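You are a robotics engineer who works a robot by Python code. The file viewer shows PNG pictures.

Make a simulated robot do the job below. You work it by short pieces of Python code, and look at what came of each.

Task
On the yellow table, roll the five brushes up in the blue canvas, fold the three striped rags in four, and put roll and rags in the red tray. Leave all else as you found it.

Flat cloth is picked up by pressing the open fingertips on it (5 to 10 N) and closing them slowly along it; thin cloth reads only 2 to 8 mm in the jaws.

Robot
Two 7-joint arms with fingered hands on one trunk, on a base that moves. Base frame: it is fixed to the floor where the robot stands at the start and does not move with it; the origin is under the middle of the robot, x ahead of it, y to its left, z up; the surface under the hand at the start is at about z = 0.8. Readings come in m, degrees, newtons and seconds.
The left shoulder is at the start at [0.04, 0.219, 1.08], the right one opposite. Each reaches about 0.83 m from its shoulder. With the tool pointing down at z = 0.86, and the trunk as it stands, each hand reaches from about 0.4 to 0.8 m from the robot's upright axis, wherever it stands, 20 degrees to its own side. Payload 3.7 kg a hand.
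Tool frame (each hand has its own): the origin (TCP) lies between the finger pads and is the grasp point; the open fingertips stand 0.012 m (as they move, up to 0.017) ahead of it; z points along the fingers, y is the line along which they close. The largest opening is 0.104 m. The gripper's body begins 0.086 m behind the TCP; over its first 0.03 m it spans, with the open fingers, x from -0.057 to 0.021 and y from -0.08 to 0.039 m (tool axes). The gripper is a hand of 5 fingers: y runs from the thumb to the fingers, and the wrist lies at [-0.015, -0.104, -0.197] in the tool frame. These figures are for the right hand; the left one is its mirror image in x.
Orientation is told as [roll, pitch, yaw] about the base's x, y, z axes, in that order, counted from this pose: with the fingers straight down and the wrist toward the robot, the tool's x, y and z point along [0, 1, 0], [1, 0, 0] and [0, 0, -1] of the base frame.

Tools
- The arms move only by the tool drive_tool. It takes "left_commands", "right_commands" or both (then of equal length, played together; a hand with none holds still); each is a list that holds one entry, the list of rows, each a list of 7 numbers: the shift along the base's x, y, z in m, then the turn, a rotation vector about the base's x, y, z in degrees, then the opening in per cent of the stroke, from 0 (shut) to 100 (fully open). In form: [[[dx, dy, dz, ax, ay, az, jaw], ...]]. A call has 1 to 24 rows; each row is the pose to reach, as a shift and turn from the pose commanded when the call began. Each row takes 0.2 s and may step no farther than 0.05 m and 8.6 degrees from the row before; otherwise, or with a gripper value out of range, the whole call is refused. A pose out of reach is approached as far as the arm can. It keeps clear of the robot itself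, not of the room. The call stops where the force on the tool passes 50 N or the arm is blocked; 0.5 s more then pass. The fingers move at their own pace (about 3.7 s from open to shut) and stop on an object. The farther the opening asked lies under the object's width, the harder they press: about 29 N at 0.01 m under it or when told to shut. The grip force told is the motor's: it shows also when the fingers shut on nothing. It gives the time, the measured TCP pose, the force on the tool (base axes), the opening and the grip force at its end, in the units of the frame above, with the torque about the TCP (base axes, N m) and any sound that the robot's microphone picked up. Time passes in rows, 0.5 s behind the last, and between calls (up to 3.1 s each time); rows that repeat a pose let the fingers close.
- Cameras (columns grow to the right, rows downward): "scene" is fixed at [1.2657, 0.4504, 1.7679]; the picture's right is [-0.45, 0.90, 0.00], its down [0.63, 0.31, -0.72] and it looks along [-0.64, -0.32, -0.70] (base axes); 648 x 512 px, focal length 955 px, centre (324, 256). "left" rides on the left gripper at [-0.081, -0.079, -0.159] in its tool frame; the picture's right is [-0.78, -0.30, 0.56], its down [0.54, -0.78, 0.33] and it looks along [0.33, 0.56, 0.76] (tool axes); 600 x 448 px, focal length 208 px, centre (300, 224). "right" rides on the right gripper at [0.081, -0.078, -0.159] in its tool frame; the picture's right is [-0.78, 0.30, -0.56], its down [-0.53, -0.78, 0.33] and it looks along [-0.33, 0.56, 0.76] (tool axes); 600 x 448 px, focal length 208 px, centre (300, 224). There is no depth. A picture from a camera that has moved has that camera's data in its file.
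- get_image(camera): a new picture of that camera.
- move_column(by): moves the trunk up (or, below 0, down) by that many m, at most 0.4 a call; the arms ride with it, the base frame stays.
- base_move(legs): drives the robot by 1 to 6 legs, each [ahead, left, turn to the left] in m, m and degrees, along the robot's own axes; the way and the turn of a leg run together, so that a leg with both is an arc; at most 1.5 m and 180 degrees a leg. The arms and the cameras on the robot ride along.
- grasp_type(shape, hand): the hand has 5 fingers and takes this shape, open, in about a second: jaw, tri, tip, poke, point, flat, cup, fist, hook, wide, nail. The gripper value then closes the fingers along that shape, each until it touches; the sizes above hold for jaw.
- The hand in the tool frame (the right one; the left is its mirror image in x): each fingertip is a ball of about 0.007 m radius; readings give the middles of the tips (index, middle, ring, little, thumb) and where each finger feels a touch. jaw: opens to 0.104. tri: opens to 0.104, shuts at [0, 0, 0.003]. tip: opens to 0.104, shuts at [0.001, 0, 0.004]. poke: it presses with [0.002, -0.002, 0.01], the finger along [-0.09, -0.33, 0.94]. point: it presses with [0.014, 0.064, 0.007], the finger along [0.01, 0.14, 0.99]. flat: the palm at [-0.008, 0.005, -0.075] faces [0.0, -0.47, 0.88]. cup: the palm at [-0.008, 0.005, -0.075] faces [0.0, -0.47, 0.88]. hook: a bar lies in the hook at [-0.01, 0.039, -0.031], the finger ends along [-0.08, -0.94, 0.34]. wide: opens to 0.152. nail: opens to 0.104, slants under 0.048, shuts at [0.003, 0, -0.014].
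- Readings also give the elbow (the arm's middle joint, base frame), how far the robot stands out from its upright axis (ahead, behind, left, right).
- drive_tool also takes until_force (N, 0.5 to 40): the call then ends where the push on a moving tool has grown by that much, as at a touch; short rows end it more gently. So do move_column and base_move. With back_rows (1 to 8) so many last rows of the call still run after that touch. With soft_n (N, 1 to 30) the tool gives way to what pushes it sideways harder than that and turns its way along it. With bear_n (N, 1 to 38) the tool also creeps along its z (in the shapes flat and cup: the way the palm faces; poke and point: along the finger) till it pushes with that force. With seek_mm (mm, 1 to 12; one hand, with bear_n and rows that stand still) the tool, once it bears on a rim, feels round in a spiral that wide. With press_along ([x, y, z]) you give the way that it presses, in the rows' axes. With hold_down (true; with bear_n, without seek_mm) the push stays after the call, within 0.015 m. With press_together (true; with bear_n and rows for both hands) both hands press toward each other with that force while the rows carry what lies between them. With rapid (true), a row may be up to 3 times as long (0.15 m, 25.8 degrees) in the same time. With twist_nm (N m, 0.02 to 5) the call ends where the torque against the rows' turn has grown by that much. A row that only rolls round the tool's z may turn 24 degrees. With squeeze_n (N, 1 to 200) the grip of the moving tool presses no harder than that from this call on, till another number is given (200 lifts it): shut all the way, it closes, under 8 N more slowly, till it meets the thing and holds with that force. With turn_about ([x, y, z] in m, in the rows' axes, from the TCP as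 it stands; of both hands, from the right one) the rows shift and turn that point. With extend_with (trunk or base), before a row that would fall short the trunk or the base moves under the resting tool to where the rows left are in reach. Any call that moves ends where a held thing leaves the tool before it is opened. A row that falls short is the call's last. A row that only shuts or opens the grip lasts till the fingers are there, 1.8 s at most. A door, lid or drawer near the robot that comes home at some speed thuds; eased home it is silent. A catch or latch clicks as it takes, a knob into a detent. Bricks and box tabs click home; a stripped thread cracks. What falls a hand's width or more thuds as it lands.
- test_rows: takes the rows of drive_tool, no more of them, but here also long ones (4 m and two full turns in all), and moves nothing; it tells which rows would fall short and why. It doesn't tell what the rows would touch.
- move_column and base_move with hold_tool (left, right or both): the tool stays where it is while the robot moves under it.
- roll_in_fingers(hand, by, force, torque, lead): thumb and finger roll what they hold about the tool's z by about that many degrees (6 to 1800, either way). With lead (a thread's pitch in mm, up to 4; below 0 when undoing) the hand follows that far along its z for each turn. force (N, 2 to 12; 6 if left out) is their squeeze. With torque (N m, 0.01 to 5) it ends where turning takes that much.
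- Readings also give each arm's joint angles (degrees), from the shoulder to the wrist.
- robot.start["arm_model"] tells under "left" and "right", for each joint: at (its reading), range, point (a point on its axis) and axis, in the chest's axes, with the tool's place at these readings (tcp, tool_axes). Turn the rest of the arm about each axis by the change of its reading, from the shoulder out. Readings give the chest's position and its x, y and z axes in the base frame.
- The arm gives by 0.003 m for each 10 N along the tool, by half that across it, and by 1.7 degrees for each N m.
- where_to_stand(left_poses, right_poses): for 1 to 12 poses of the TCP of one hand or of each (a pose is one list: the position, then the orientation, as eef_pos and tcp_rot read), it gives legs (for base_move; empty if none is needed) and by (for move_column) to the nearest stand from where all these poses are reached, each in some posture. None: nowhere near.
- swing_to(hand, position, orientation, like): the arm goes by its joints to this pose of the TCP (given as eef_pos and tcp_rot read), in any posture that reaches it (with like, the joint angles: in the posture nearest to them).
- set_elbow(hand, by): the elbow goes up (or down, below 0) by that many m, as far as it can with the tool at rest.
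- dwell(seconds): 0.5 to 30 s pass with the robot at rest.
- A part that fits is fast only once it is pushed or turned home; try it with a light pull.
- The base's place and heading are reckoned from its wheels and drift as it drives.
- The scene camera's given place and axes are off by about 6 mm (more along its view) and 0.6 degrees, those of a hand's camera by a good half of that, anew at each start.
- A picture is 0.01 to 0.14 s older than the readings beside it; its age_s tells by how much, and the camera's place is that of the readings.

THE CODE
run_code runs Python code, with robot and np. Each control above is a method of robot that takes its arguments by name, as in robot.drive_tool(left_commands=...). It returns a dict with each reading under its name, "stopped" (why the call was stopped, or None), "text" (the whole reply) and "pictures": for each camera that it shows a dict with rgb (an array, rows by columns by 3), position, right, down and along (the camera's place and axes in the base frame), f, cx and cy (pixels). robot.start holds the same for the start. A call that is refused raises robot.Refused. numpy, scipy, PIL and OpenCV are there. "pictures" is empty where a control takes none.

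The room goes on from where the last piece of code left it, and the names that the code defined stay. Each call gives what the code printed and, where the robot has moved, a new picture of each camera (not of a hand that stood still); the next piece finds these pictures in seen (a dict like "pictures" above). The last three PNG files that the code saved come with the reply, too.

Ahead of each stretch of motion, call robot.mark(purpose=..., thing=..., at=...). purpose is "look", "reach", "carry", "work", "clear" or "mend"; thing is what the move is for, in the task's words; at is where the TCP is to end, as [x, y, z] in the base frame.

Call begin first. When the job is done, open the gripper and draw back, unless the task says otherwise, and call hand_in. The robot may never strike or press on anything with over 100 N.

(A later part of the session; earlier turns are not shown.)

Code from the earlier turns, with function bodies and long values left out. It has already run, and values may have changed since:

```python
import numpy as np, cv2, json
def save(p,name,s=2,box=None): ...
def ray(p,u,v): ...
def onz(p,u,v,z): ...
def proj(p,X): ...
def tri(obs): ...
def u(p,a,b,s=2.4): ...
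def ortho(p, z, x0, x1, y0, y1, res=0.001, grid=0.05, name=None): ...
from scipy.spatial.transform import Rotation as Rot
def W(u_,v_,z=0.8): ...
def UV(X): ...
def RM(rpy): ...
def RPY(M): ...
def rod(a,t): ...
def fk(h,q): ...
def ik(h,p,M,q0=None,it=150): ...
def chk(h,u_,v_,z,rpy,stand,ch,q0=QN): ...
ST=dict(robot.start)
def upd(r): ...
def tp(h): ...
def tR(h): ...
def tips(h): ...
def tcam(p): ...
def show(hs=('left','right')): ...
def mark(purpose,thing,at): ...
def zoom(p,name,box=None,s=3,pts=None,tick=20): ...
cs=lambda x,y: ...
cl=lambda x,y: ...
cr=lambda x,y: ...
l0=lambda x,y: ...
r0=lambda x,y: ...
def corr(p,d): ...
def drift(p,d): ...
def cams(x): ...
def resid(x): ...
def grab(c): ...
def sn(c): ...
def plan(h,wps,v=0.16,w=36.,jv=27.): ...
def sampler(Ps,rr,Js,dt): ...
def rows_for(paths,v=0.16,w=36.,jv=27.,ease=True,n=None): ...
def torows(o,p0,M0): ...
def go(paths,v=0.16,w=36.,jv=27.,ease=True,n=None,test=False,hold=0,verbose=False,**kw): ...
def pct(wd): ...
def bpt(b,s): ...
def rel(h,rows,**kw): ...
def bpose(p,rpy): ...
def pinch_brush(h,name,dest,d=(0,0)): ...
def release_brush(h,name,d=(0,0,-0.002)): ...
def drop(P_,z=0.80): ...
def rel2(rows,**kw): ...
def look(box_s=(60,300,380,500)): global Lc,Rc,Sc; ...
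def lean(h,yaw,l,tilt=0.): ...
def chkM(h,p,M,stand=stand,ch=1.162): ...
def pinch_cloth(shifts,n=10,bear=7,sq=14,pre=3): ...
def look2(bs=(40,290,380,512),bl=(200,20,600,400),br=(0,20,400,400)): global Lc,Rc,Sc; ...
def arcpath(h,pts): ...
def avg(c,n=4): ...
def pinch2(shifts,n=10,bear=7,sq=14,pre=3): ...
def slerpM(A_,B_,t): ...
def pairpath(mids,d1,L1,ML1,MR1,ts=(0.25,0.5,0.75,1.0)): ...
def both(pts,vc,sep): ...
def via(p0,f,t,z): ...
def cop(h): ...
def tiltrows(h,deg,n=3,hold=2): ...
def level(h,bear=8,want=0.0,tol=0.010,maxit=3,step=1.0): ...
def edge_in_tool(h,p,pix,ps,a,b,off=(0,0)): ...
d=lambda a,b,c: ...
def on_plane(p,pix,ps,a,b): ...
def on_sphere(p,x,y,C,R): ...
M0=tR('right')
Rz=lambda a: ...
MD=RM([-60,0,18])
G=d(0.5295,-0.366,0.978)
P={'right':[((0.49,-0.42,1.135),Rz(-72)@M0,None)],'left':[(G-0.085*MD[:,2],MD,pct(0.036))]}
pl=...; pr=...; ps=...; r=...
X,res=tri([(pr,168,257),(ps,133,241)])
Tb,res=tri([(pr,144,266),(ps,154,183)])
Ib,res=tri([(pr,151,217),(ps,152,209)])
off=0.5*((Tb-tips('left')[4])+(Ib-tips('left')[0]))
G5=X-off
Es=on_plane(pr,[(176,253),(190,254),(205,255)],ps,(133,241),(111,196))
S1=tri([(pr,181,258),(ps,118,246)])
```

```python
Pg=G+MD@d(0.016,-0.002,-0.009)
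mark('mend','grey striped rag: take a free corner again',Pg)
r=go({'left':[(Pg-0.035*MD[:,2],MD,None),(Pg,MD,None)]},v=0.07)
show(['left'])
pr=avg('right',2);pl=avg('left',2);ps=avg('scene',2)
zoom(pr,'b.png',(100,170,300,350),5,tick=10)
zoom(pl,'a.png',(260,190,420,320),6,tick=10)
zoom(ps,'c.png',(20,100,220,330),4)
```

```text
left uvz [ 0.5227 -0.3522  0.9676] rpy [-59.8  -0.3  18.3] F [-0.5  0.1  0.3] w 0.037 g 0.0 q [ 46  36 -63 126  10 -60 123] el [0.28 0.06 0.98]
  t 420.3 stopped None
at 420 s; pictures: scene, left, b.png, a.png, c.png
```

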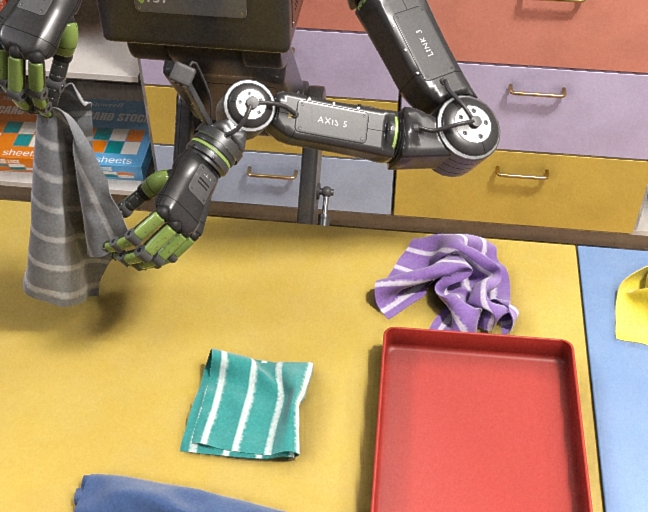

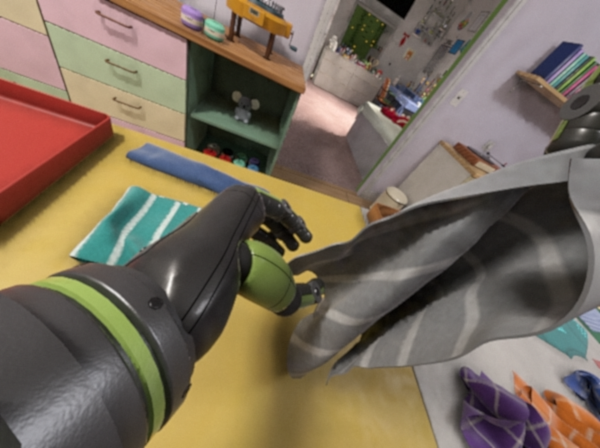

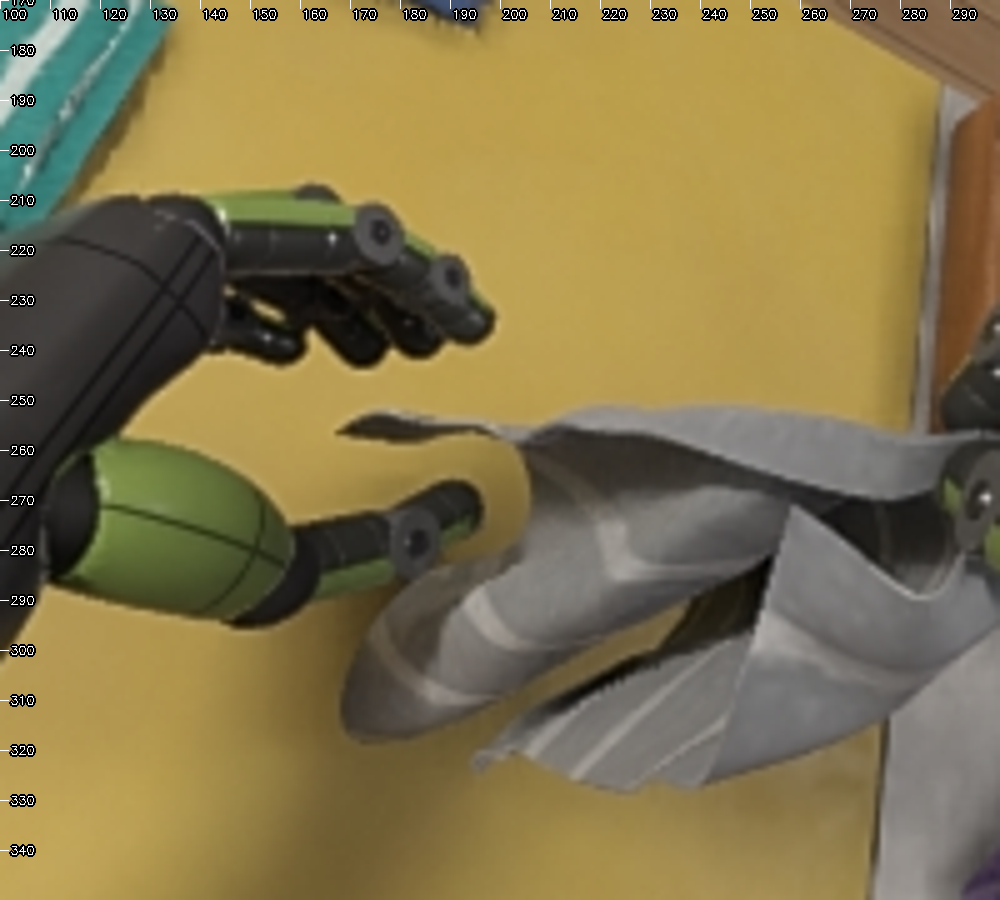

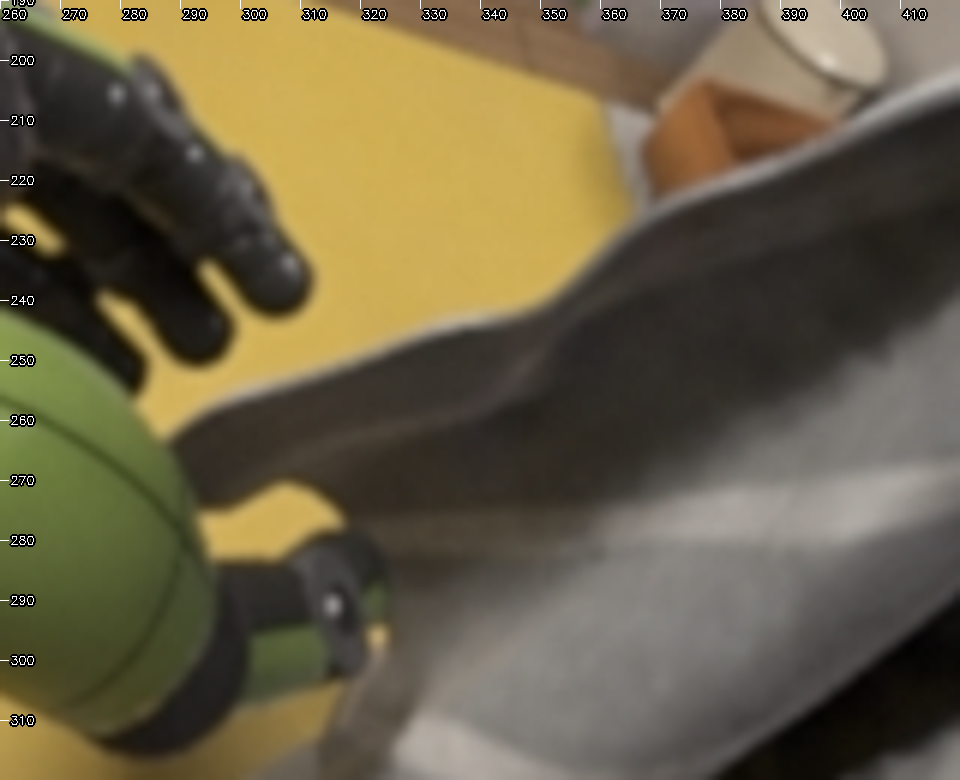

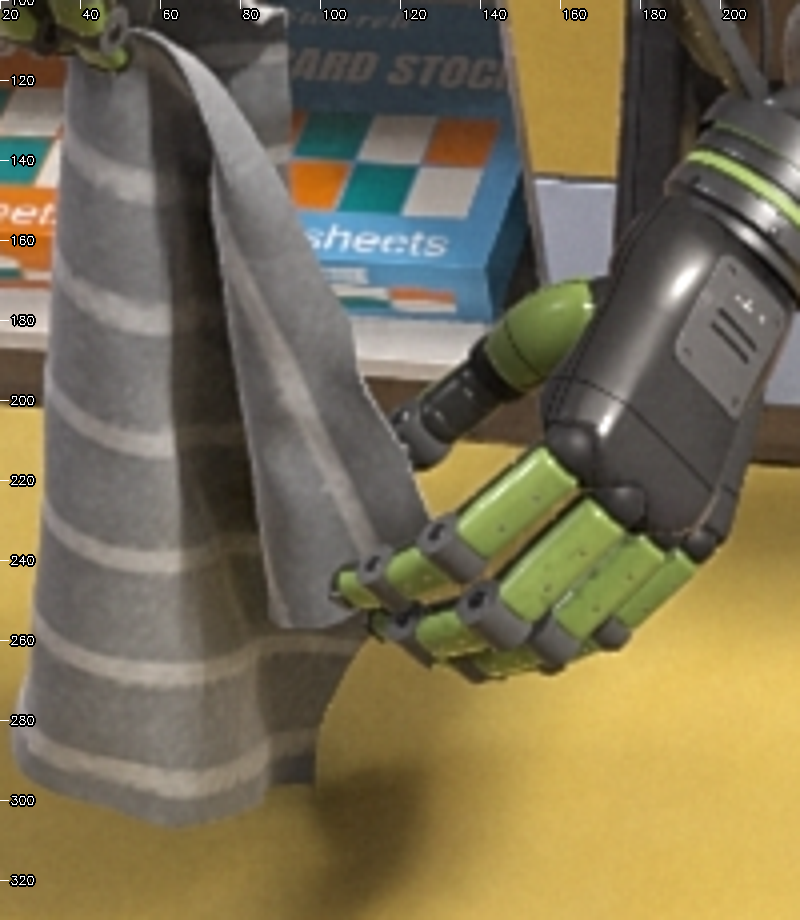

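```python
Pc=tp('left')+MD@d(-0.007,-0.002,-0.003)
mark('mend','grey striped rag: take a free corner again',Pc)
r=go({'left':[(Pc,MD,0)]},n=7,hold=2,squeeze_n=14)
show(['left','right']);print(ST['left_fingertips'],np.linalg.norm(tp('left')-tp('right')))
pr=avg('right',2);pl=avg('left',2);ps=avg('scene',2)
zoom(pr,'b.png',(100,170,300,350),5,tick=10)
zoom(pl,'a.png',(260,190,420,320),6,tick=10)
zoom(ps,'c.png',(20,100,220,330),4)
```

```text
left uvz [ 0.5218 -0.3534  0.9751] rpy [-59.7   0.2  17.8] F [-0.1  0.1  0.4] w 0.0 g 13.7 q [ 47  36 -63 126  12 -61 122] el [0.28 0.05 0.98]
right uvz [ 0.4902 -0.4199  1.1339] rpy [ -6.6  -4.6 -16.4] F [ 0.   0.3 -0.1] w 0.0049 g 13.9 q [ 128   24 -100  112   85  -97   97] el [ 0.32 -0.67  1.34]
  t 423.7 stopped None
[[-0.004, 0.0006, 0.003], [0.0105, 0.0002, 0.0041], [0.0281, 0.0006, 0.0008], [0.0431, 0.0007, -0.0126], [0.0007, -0.0102, 0.0044]] 0.17503739600439666
at 424 s; pictures: scene, left, b.png, a.png, c.png
```

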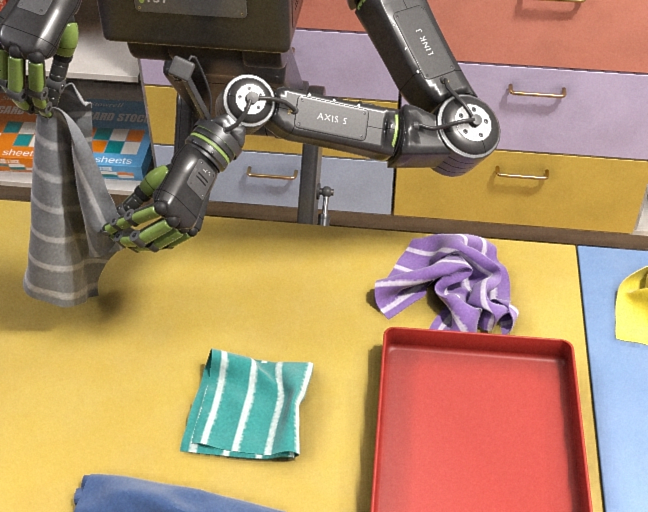

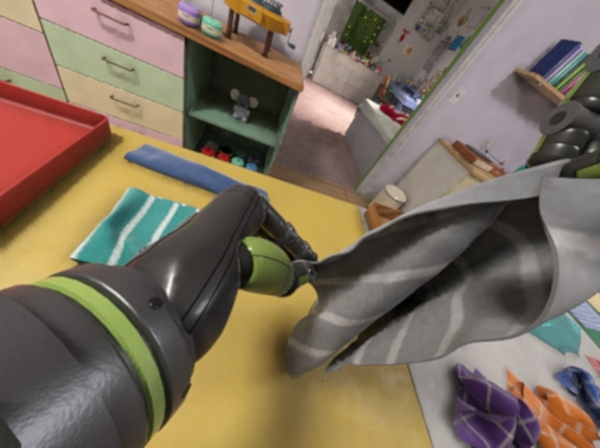

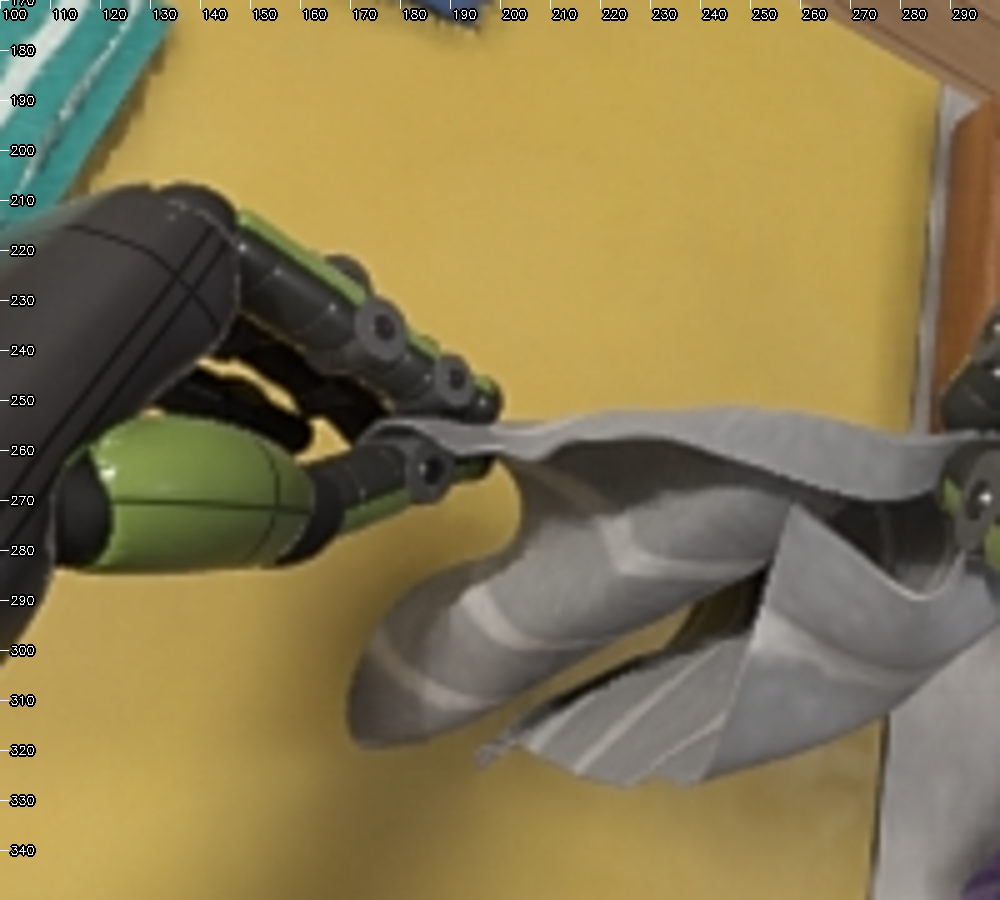

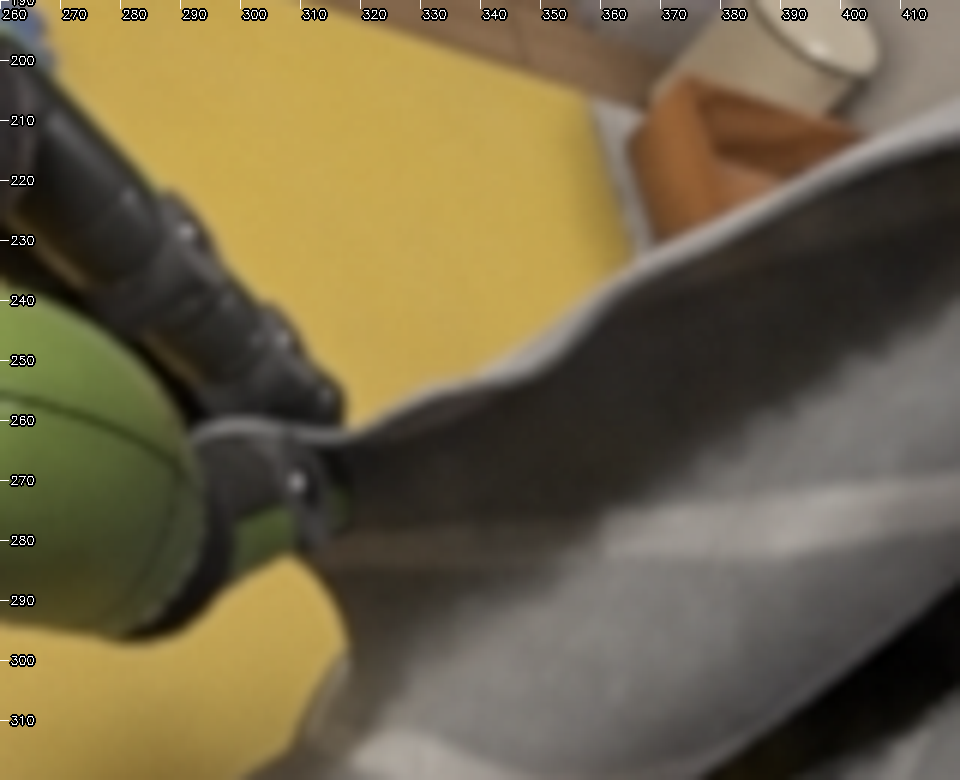

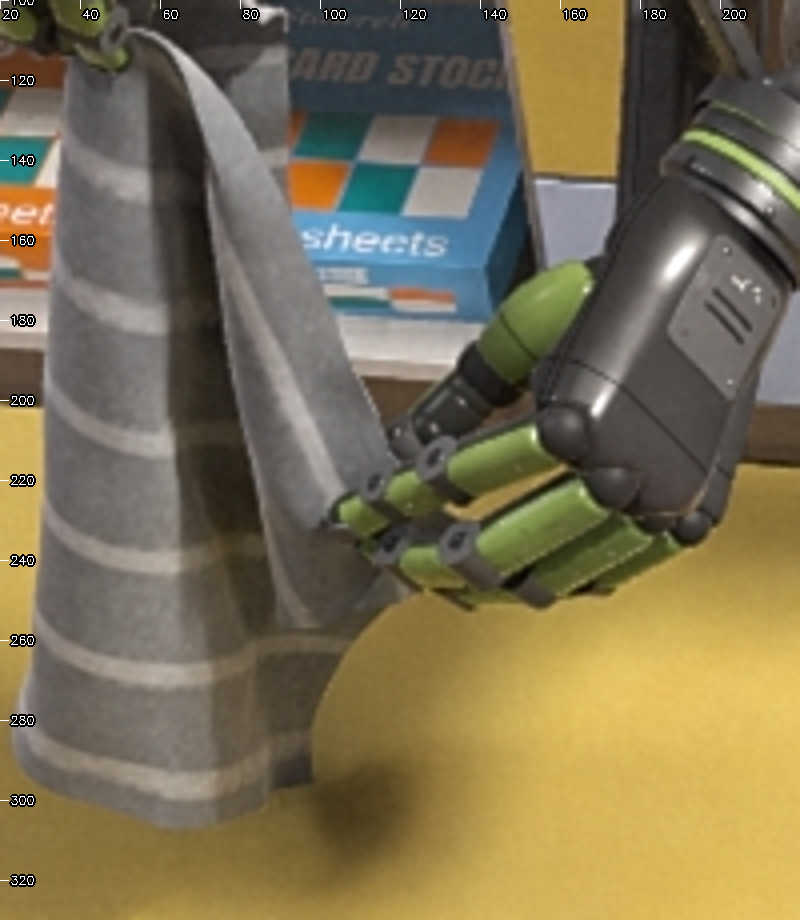

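```python
MR1=RM([55,0,10]);ML1=lean('left',-60,15)
P=pairpath([(0.505,-0.375,1.075),(0.505,-0.36,1.09),(0.50,-0.345,1.09),(0.495,-0.33,1.085)],(-0.04,-0.38,-0.92),0.172,ML1,MR1)
r=go(P,test=True)
if 'every row' in r['text']:
    mark('mend','grey striped rag: hang it from the left hand',P['left'][-1][0])
    r=go(P,v=0.13)
    show(['left','right'])
    pr=avg('right',1);pl=avg('left',1);ps=avg('scene',1)
    zoom(ps,'c.png',(20,50,260,360),3.5)
```

```text
15 rows: every row is in reach
left fingertips at the last pose, as now bent (base frame): [[0.567, -0.119, 1.161], [0.575, -0.108, 1.163], [0.586, -0.094, 1.17], [0.593, -0.085, 1.186], [0.562, -0.108, 1.16]]
right fingertips at the last pose, as now bent (base frame): [[0.588, -0.17, 1.008], [0.592, -0.179, 0.995], [0.594, -0.191, 0.984], [0.605, -0.207, 0.978], [0.579, -0.181, 1.006]]
left uvz [ 0.4983 -0.2977  1.164 ] rpy [ 13.   -7.2 -61.1] F [-0.  -0.3 -1.8] w 0.0 g 13.8 q [103  38 -69 111  87 -73  13] el [0.34 0.06 1.23]
right uvz [ 0.4908 -0.3641  1.0064] rpy [55.1  0.3 10.1] F [0.5 0.9 1.6] w 0.0049 g 14.0 q [ 87  56 -97 121  62 -22  91] el [ 0.28 -0.81  1.15]
  t 427.7 stopped None
at 429 s; pictures: scene, right, left, c.png
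```

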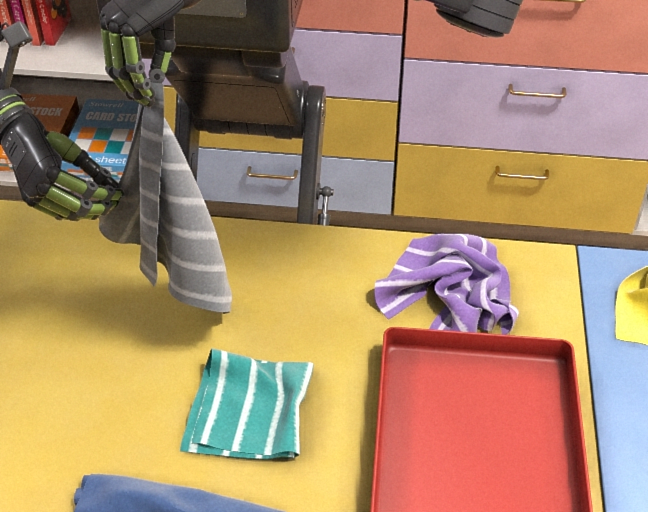

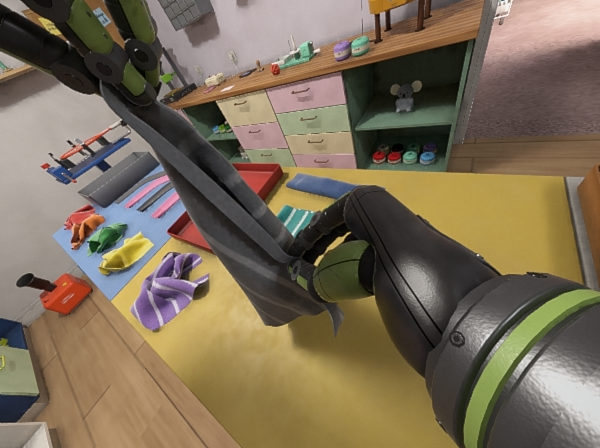

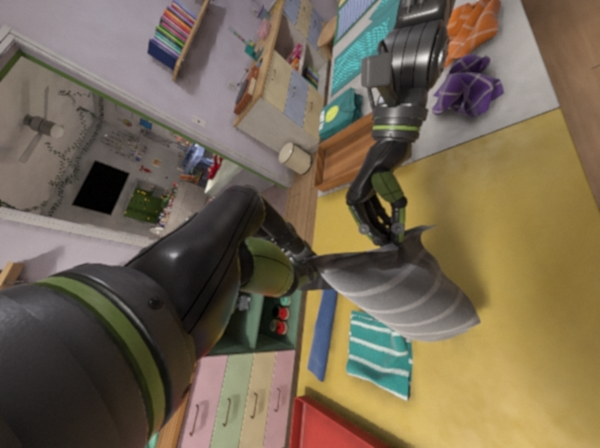

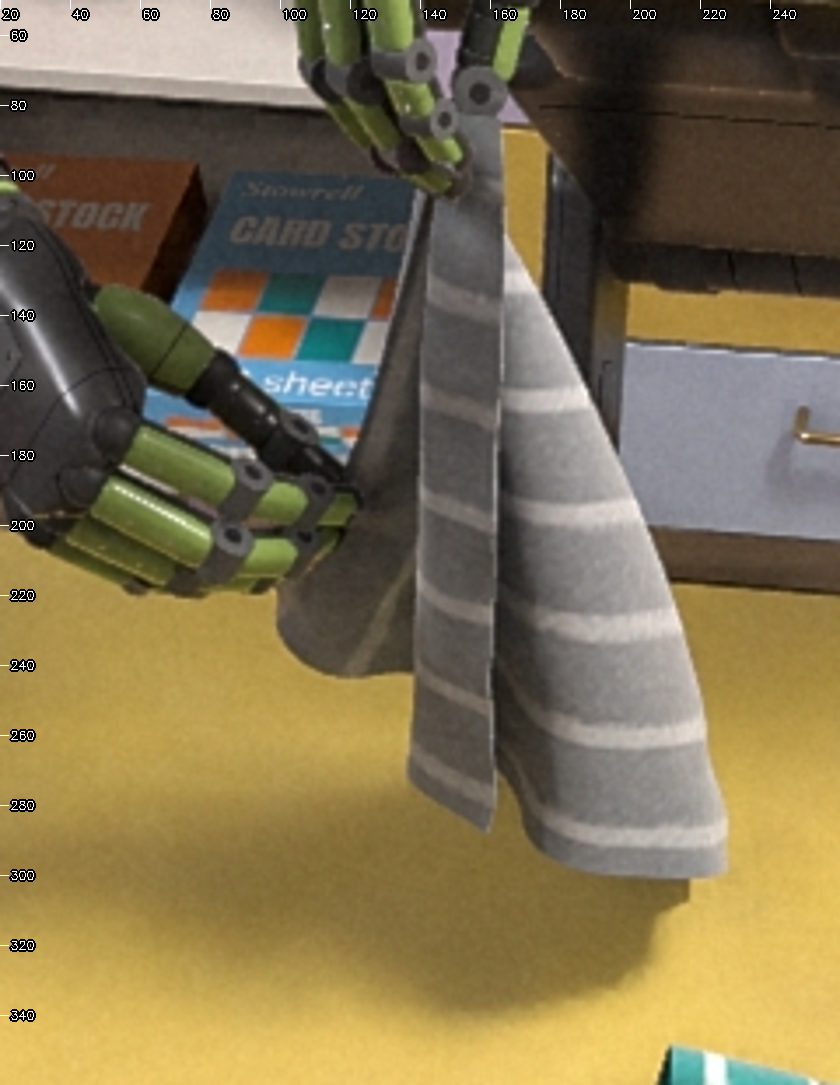

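```python
p0=tp('right');zr=MR1[:,2]
MRa=RM([62,0,10])
P={'right':[(p0+d(0,0.004,0.003),MR1,pct(0.022)),(p0-0.01*zr+d(0,0,0.003),MR1,pct(0.040)),(p0-0.06*zr,MR1,None),((0.495,-0.45,1.0),MRa,pct(0.036))]}
mark('mend','grey striped rag: let go of the off-corner hold',(0.495,-0.45,1.0))
r=go(P,v=0.10)
r=upd(robot.dwell(seconds=1.0))
show(['left','right'])
pr=avg('right',1);pl=avg('left',1);ps=avg('scene',1)
pr=avg('right',3);pl=avg('left',3);ps=avg('scene',3)
zoom(ps,'c.png',(20,50,260,360),3.5)
zoom(pr,'b.png',(120,100,340,340),4.5,tick=10)
zoom(pl,'a.png',(290,170,510,370),5,tick=10)
```

```text
left uvz [ 0.4984 -0.298   1.1645] rpy [ 12.9  -7.2 -61. ] F [0.1 0.3 0. ] w 0.0 g 13.8 q [104  38 -70 110  88 -72  13] el [0.34 0.06 1.23]
right uvz [ 0.4953 -0.4483  0.9996] rpy [62.   0.  10.1] F [ 0.4  0.3 -0.4] w 0.0359 g 0.0 q [ 78  69 -91 116 120 -17  29] el [ 0.22 -0.85  1.13]
  t 435.1 stopped None
at 438 s; pictures: scene, right, c.png, b.png, a.png
```

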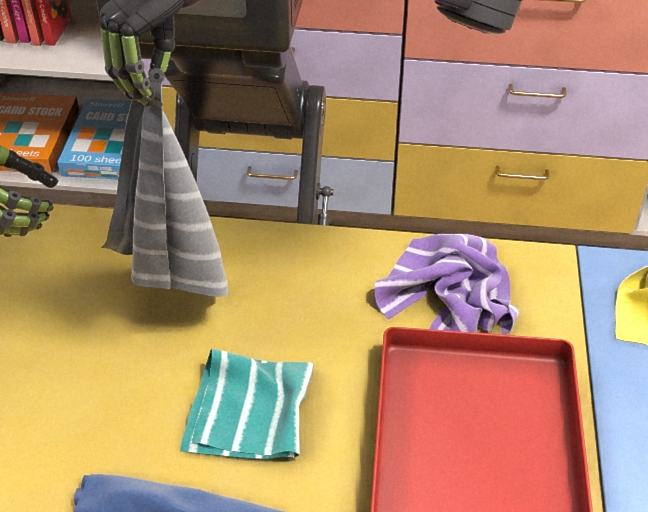

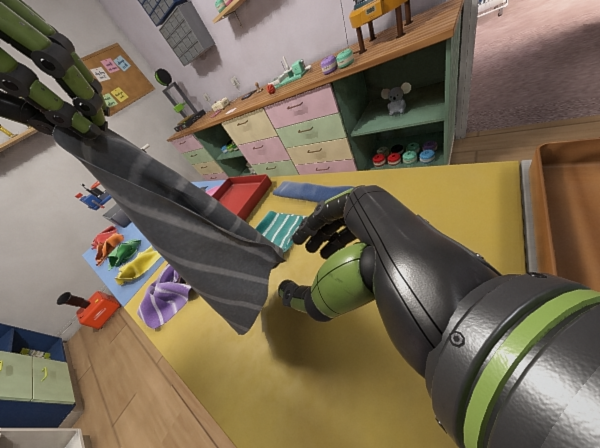

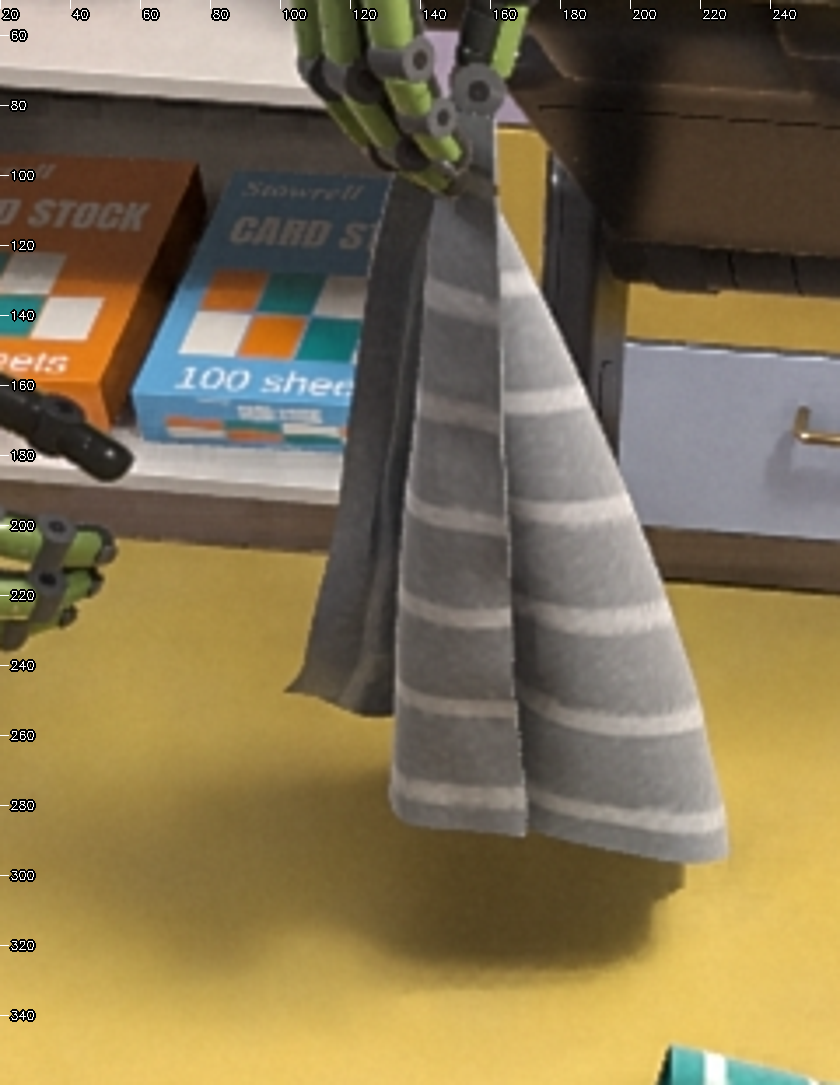

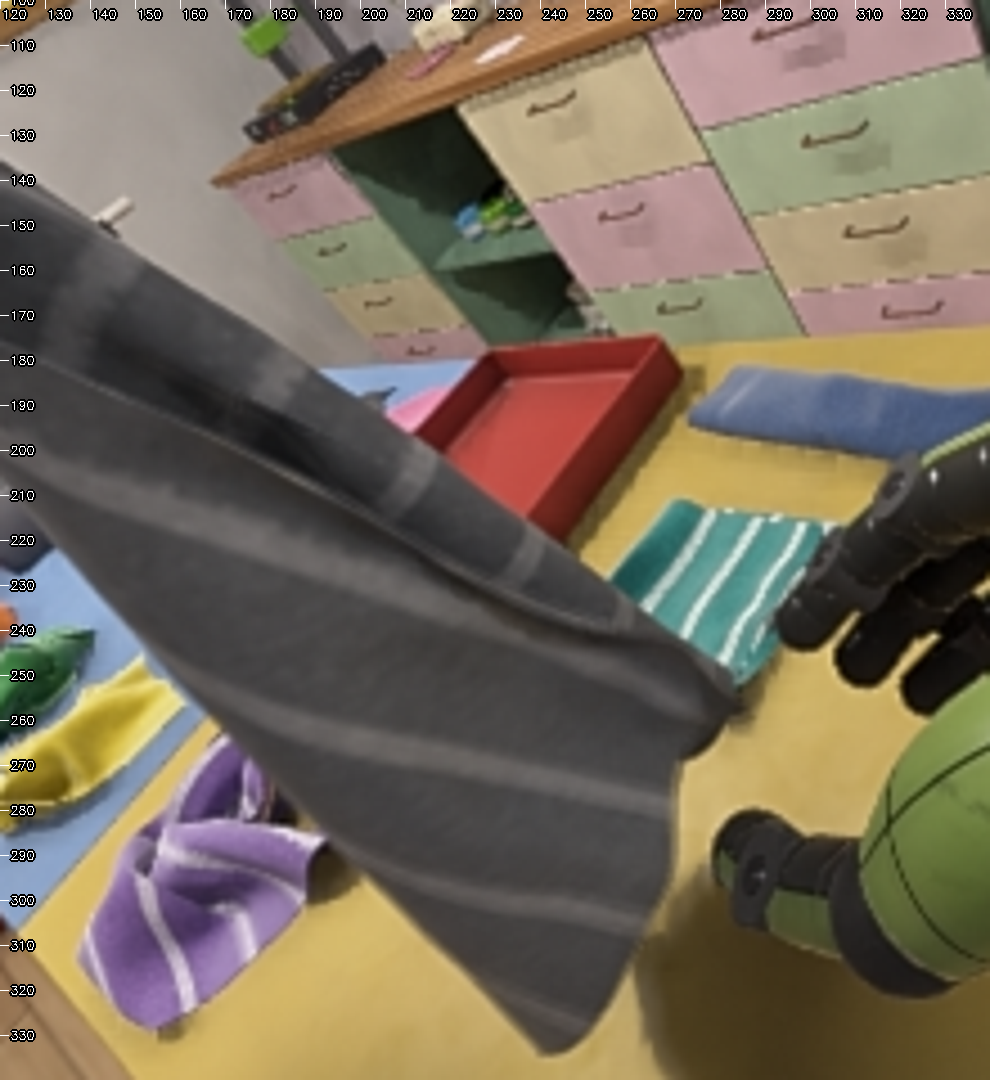

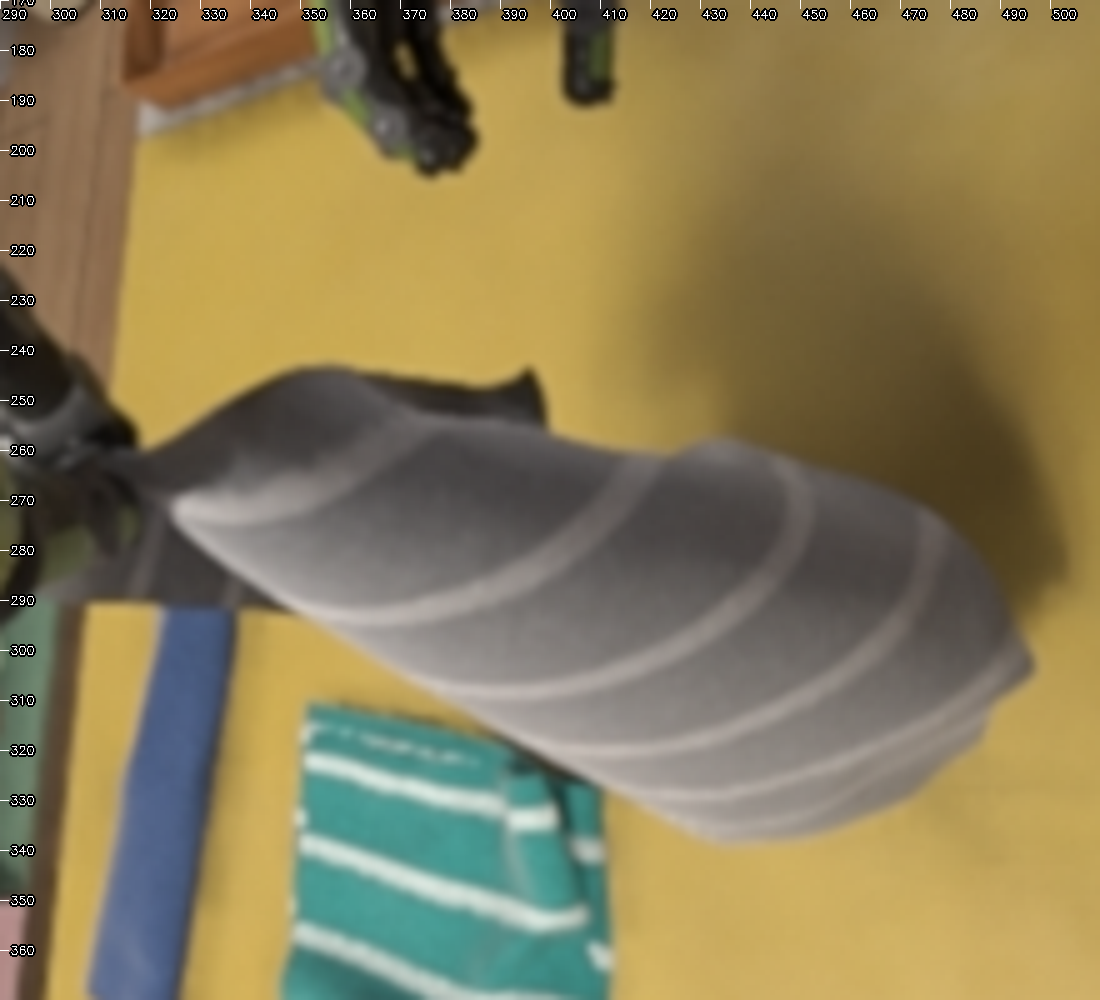

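```python
zoom(pr,'b.png',(220,200,320,300),10,tick=10)
zoom(ps,'c.png',(20,150,160,280),7,tick=10,pts=tips('right'))
print('G2 L+S',tri([(pl,396,243.5),(ps,101,247)]),'R+S',tri([(pr,286,259),(ps,101,247)]),'R+L',tri([(pr,286,259),(pl,396,243.5)]))
Tb,res=tri([(pl,407.5,186),(ps,52,182)]);print('thumb',Tb,res,(Tb-tips('right')[4]).round(4))
Ib,res=tri([(pl,376,200),(ps,48,205)]);print('index',Ib,res,(Ib-tips('right')[0]).round(4))
print('edge');Es=on_plane(pr,[(275,250),(260,240),(240,234),(200,212)],ps,(106,242),(116,200))
print('bottom',tri([(pr,271,268),(ps,124,254)]))
```

```text
G2 L+S (array([ 0.5186, -0.3783,  0.9417]), array([0.0011, 0.0011])) R+S (array([ 0.5171, -0.3806,  0.9399]), array([0.0005, 0.0005])) R+L (array([ 0.5194, -0.3784,  0.9373]), array([0.0009, 0.0009]))
thumb [ 0.4704 -0.4482  1.001 ] [0.001 0.001] [0.0001 0.0021 0.0025]
index [ 0.5197 -0.4351  1.007 ] [0.0011 0.0011] [0.001  0.0032 0.0045]
edge
(275, 250) [ 0.5192 -0.3699  0.9558] scene [106.5 239.9]
(260, 240) [ 0.5167 -0.3618  0.9806] scene [110.3 224.2]
(240, 234) [ 0.5063 -0.3547  1.0059] scene [115.2 203.5]
(200, 212) [ 0.4977 -0.3397  1.0537] scene [123.4 169.2]
bottom (array([ 0.5058, -0.3537,  0.9238]), array([0.0034, 0.0034]))
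at 438 s; pictures: b.png, c.png
```

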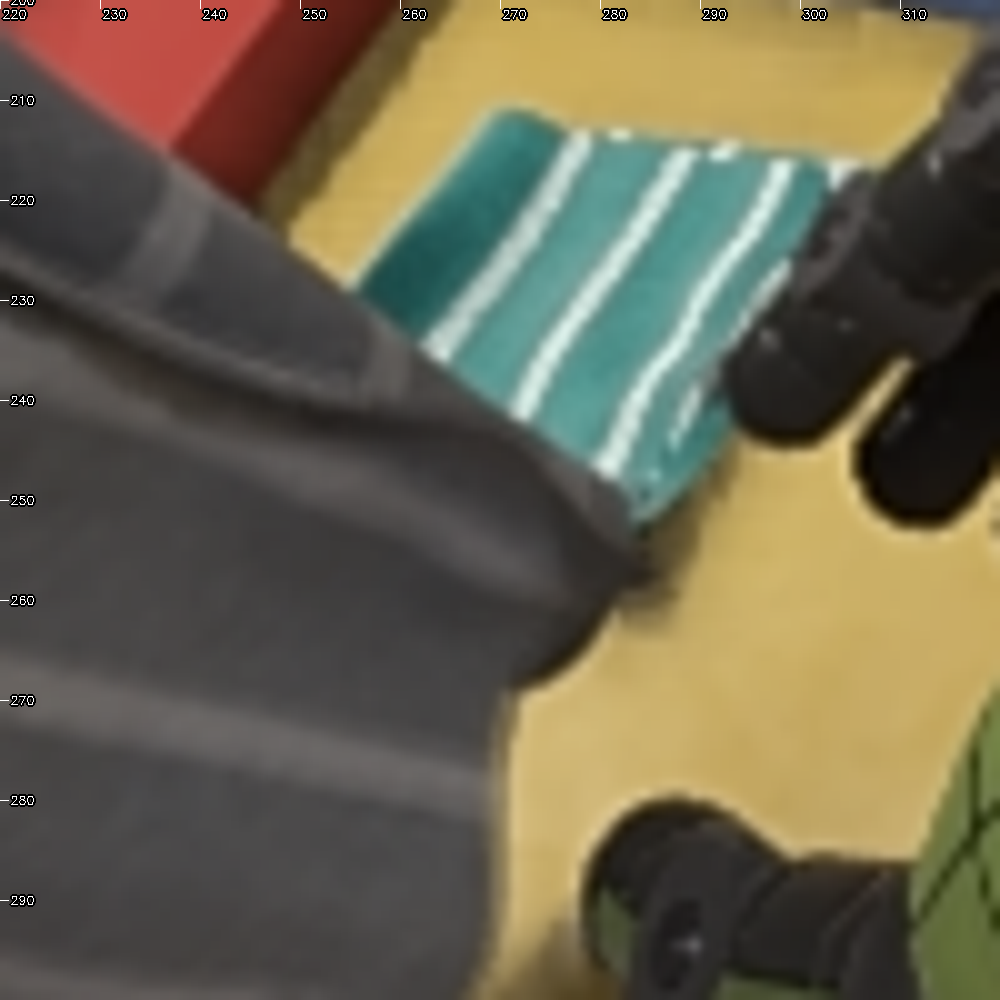

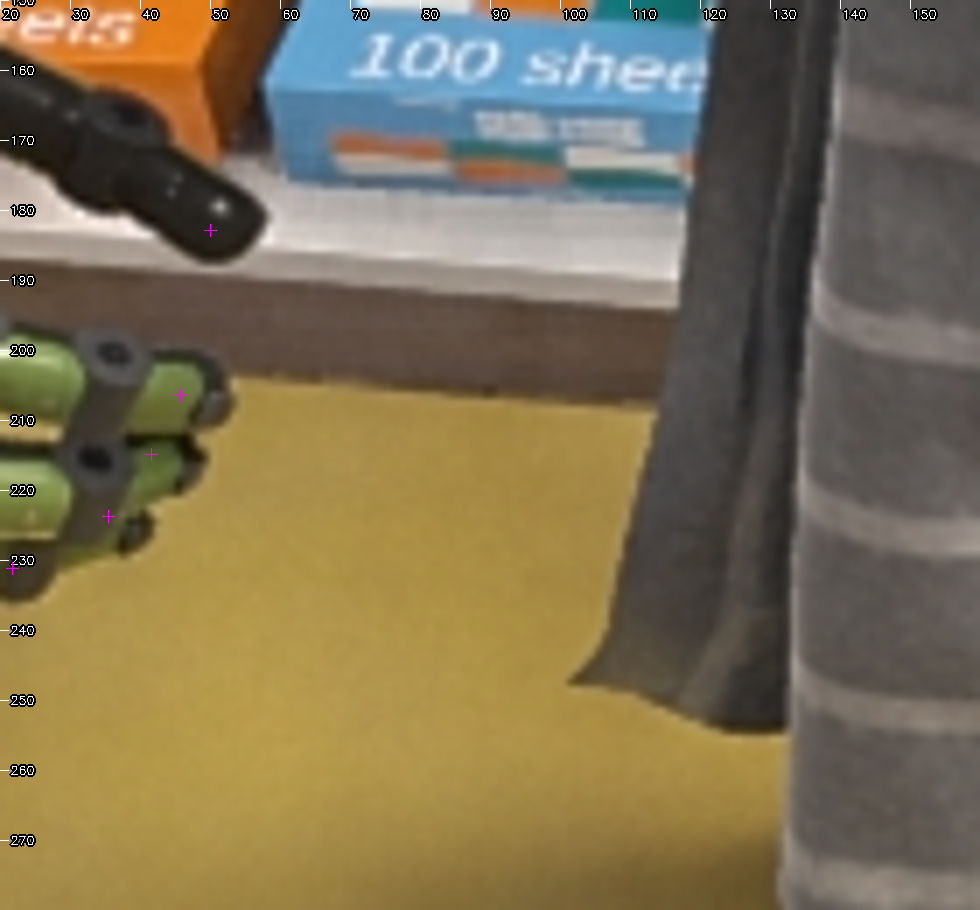

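```python
MG=RM([62,0,30]);Pg=d(0.512,-0.360,0.955)
P={'right':[(Pg-0.05*MG[:,2],MG,pct(0.031)),(Pg-0.025*MG[:,2],MG,None),(Pg,MG,None)]}
r=go(P,test=True)
if 'every row' in r['text']:
    mark('mend','grey striped rag: take the neighbouring corner',Pg)
    r=go(P,v=0.07)
    show(['right'])
    pr=avg('right',2);pl=avg('left',2);ps=avg('scene',2)
    zoom(pr,'b.png',(200,190,340,320),7,tick=10)
    zoom(ps,'c.png',(40,150,180,290),6,tick=10)
    zoom(pl,'a.png',(330,190,470,300),7,tick=10)
```

```text
6 rows: every row is in reach
right fingertips at the last pose, as now bent (base frame): [[0.614, -0.148, 0.959], [0.62, -0.153, 0.944], [0.629, -0.159, 0.931], [0.644, -0.17, 0.923], [0.584, -0.188, 0.954]]
right uvz [ 0.5124 -0.3604  0.9556] rpy [62.1 -0.1 29.8] F [ 0.3  0.3 -0.5] w 0.0321 g 0.0 q [ 68  46 -81  95 133 -34   5] el [ 0.3  -0.77  1.07]
  t 440.9 stopped None
at 441 s; pictures: scene, right, b.png, c.png, a.png
```

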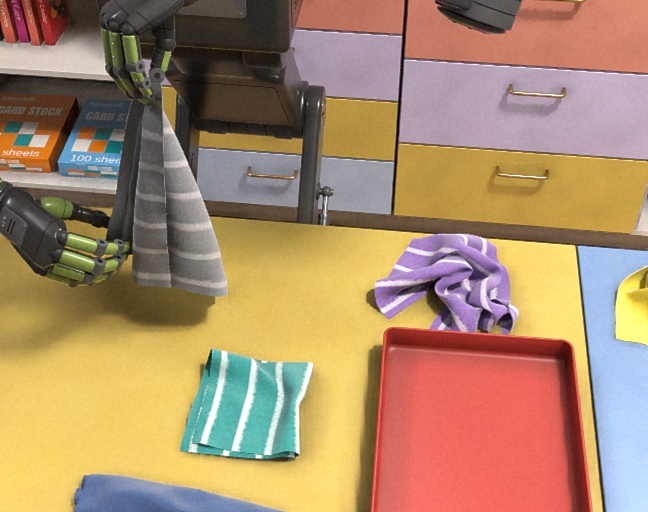

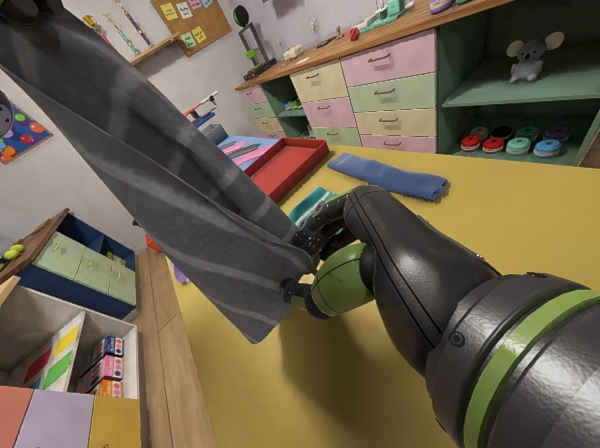

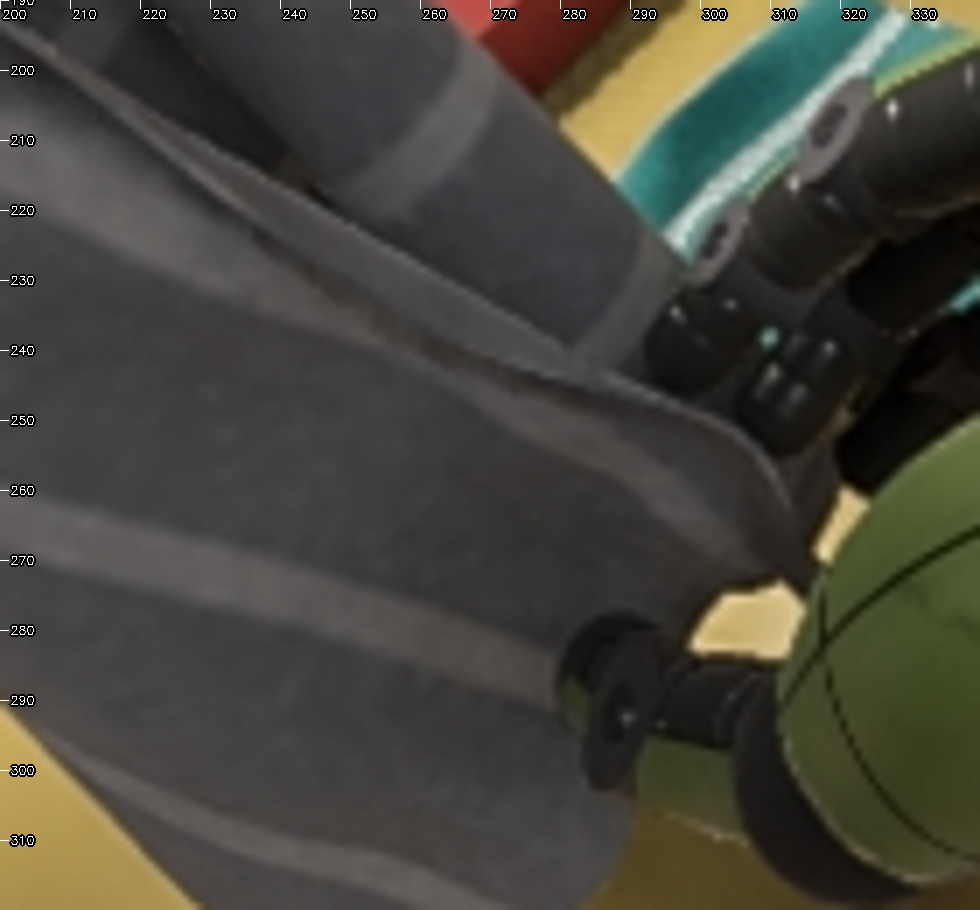

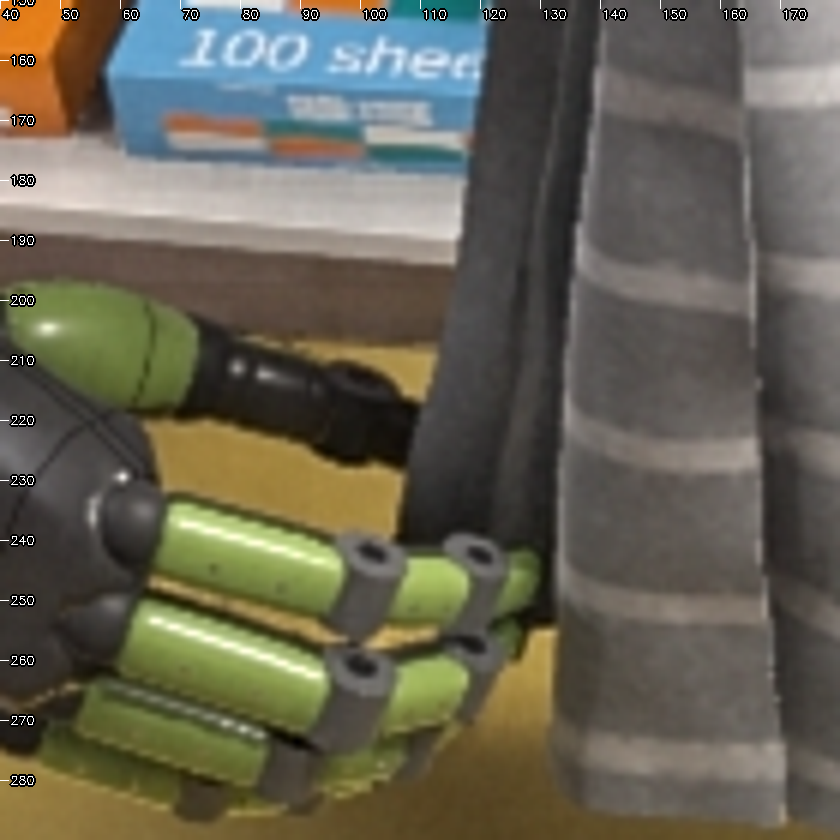

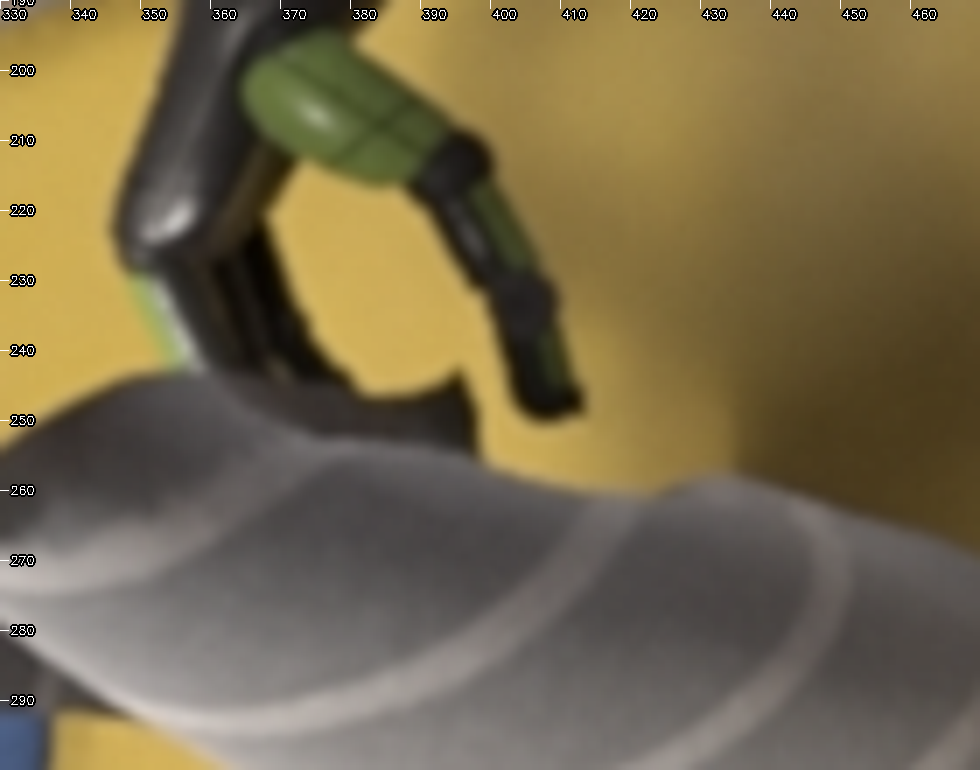

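```python
Pc=tp('right')+MG@d(0.0,0.003,-0.001)
mark('mend','grey striped rag: take the neighbouring corner',Pc)
r=go({'right':[(Pc,MG,0)]},n=6,hold=2,squeeze_n=14)
show(['left','right']);print(ST['right_fingertips'],np.linalg.norm(tp('left')-tp('right')))
pr=avg('right',2);pl=avg('left',2);ps=avg('scene',2)
zoom(pr,'b.png',(200,190,340,320),7,tick=10)
zoom(ps,'c.png',(40,150,180,290),6,tick=10)
zoom(pl,'a.png',(330,190,470,300),7,tick=10)
```

```text
left uvz [ 0.4982 -0.2975  1.1653] rpy [ 12.9  -7.3 -61. ] F [-0.1  0.3  0.4] w 0.0 g 13.3 q [104  38 -70 110  88 -72  13] el [0.34 0.06 1.23]
right uvz [ 0.515  -0.3593  0.9563] rpy [62.1  0.  29.8] F [ 0.3  0.4 -0.6] w 0.0 g 14.4 q [ 68  46 -81  94 133 -34   5] el [ 0.3  -0.77  1.07]
  t 443.9 stopped None
[[0.0061, 0.0039, 0.0041], [-0.0113, 0.0005, 0.0056], [-0.0277, -0.0002, 0.0], [-0.0427, 0.0023, -0.0125], [-0.001, -0.0082, 0.0042]] 0.21860130374725578
at 445 s; pictures: scene, right, b.png, c.png, a.png
```

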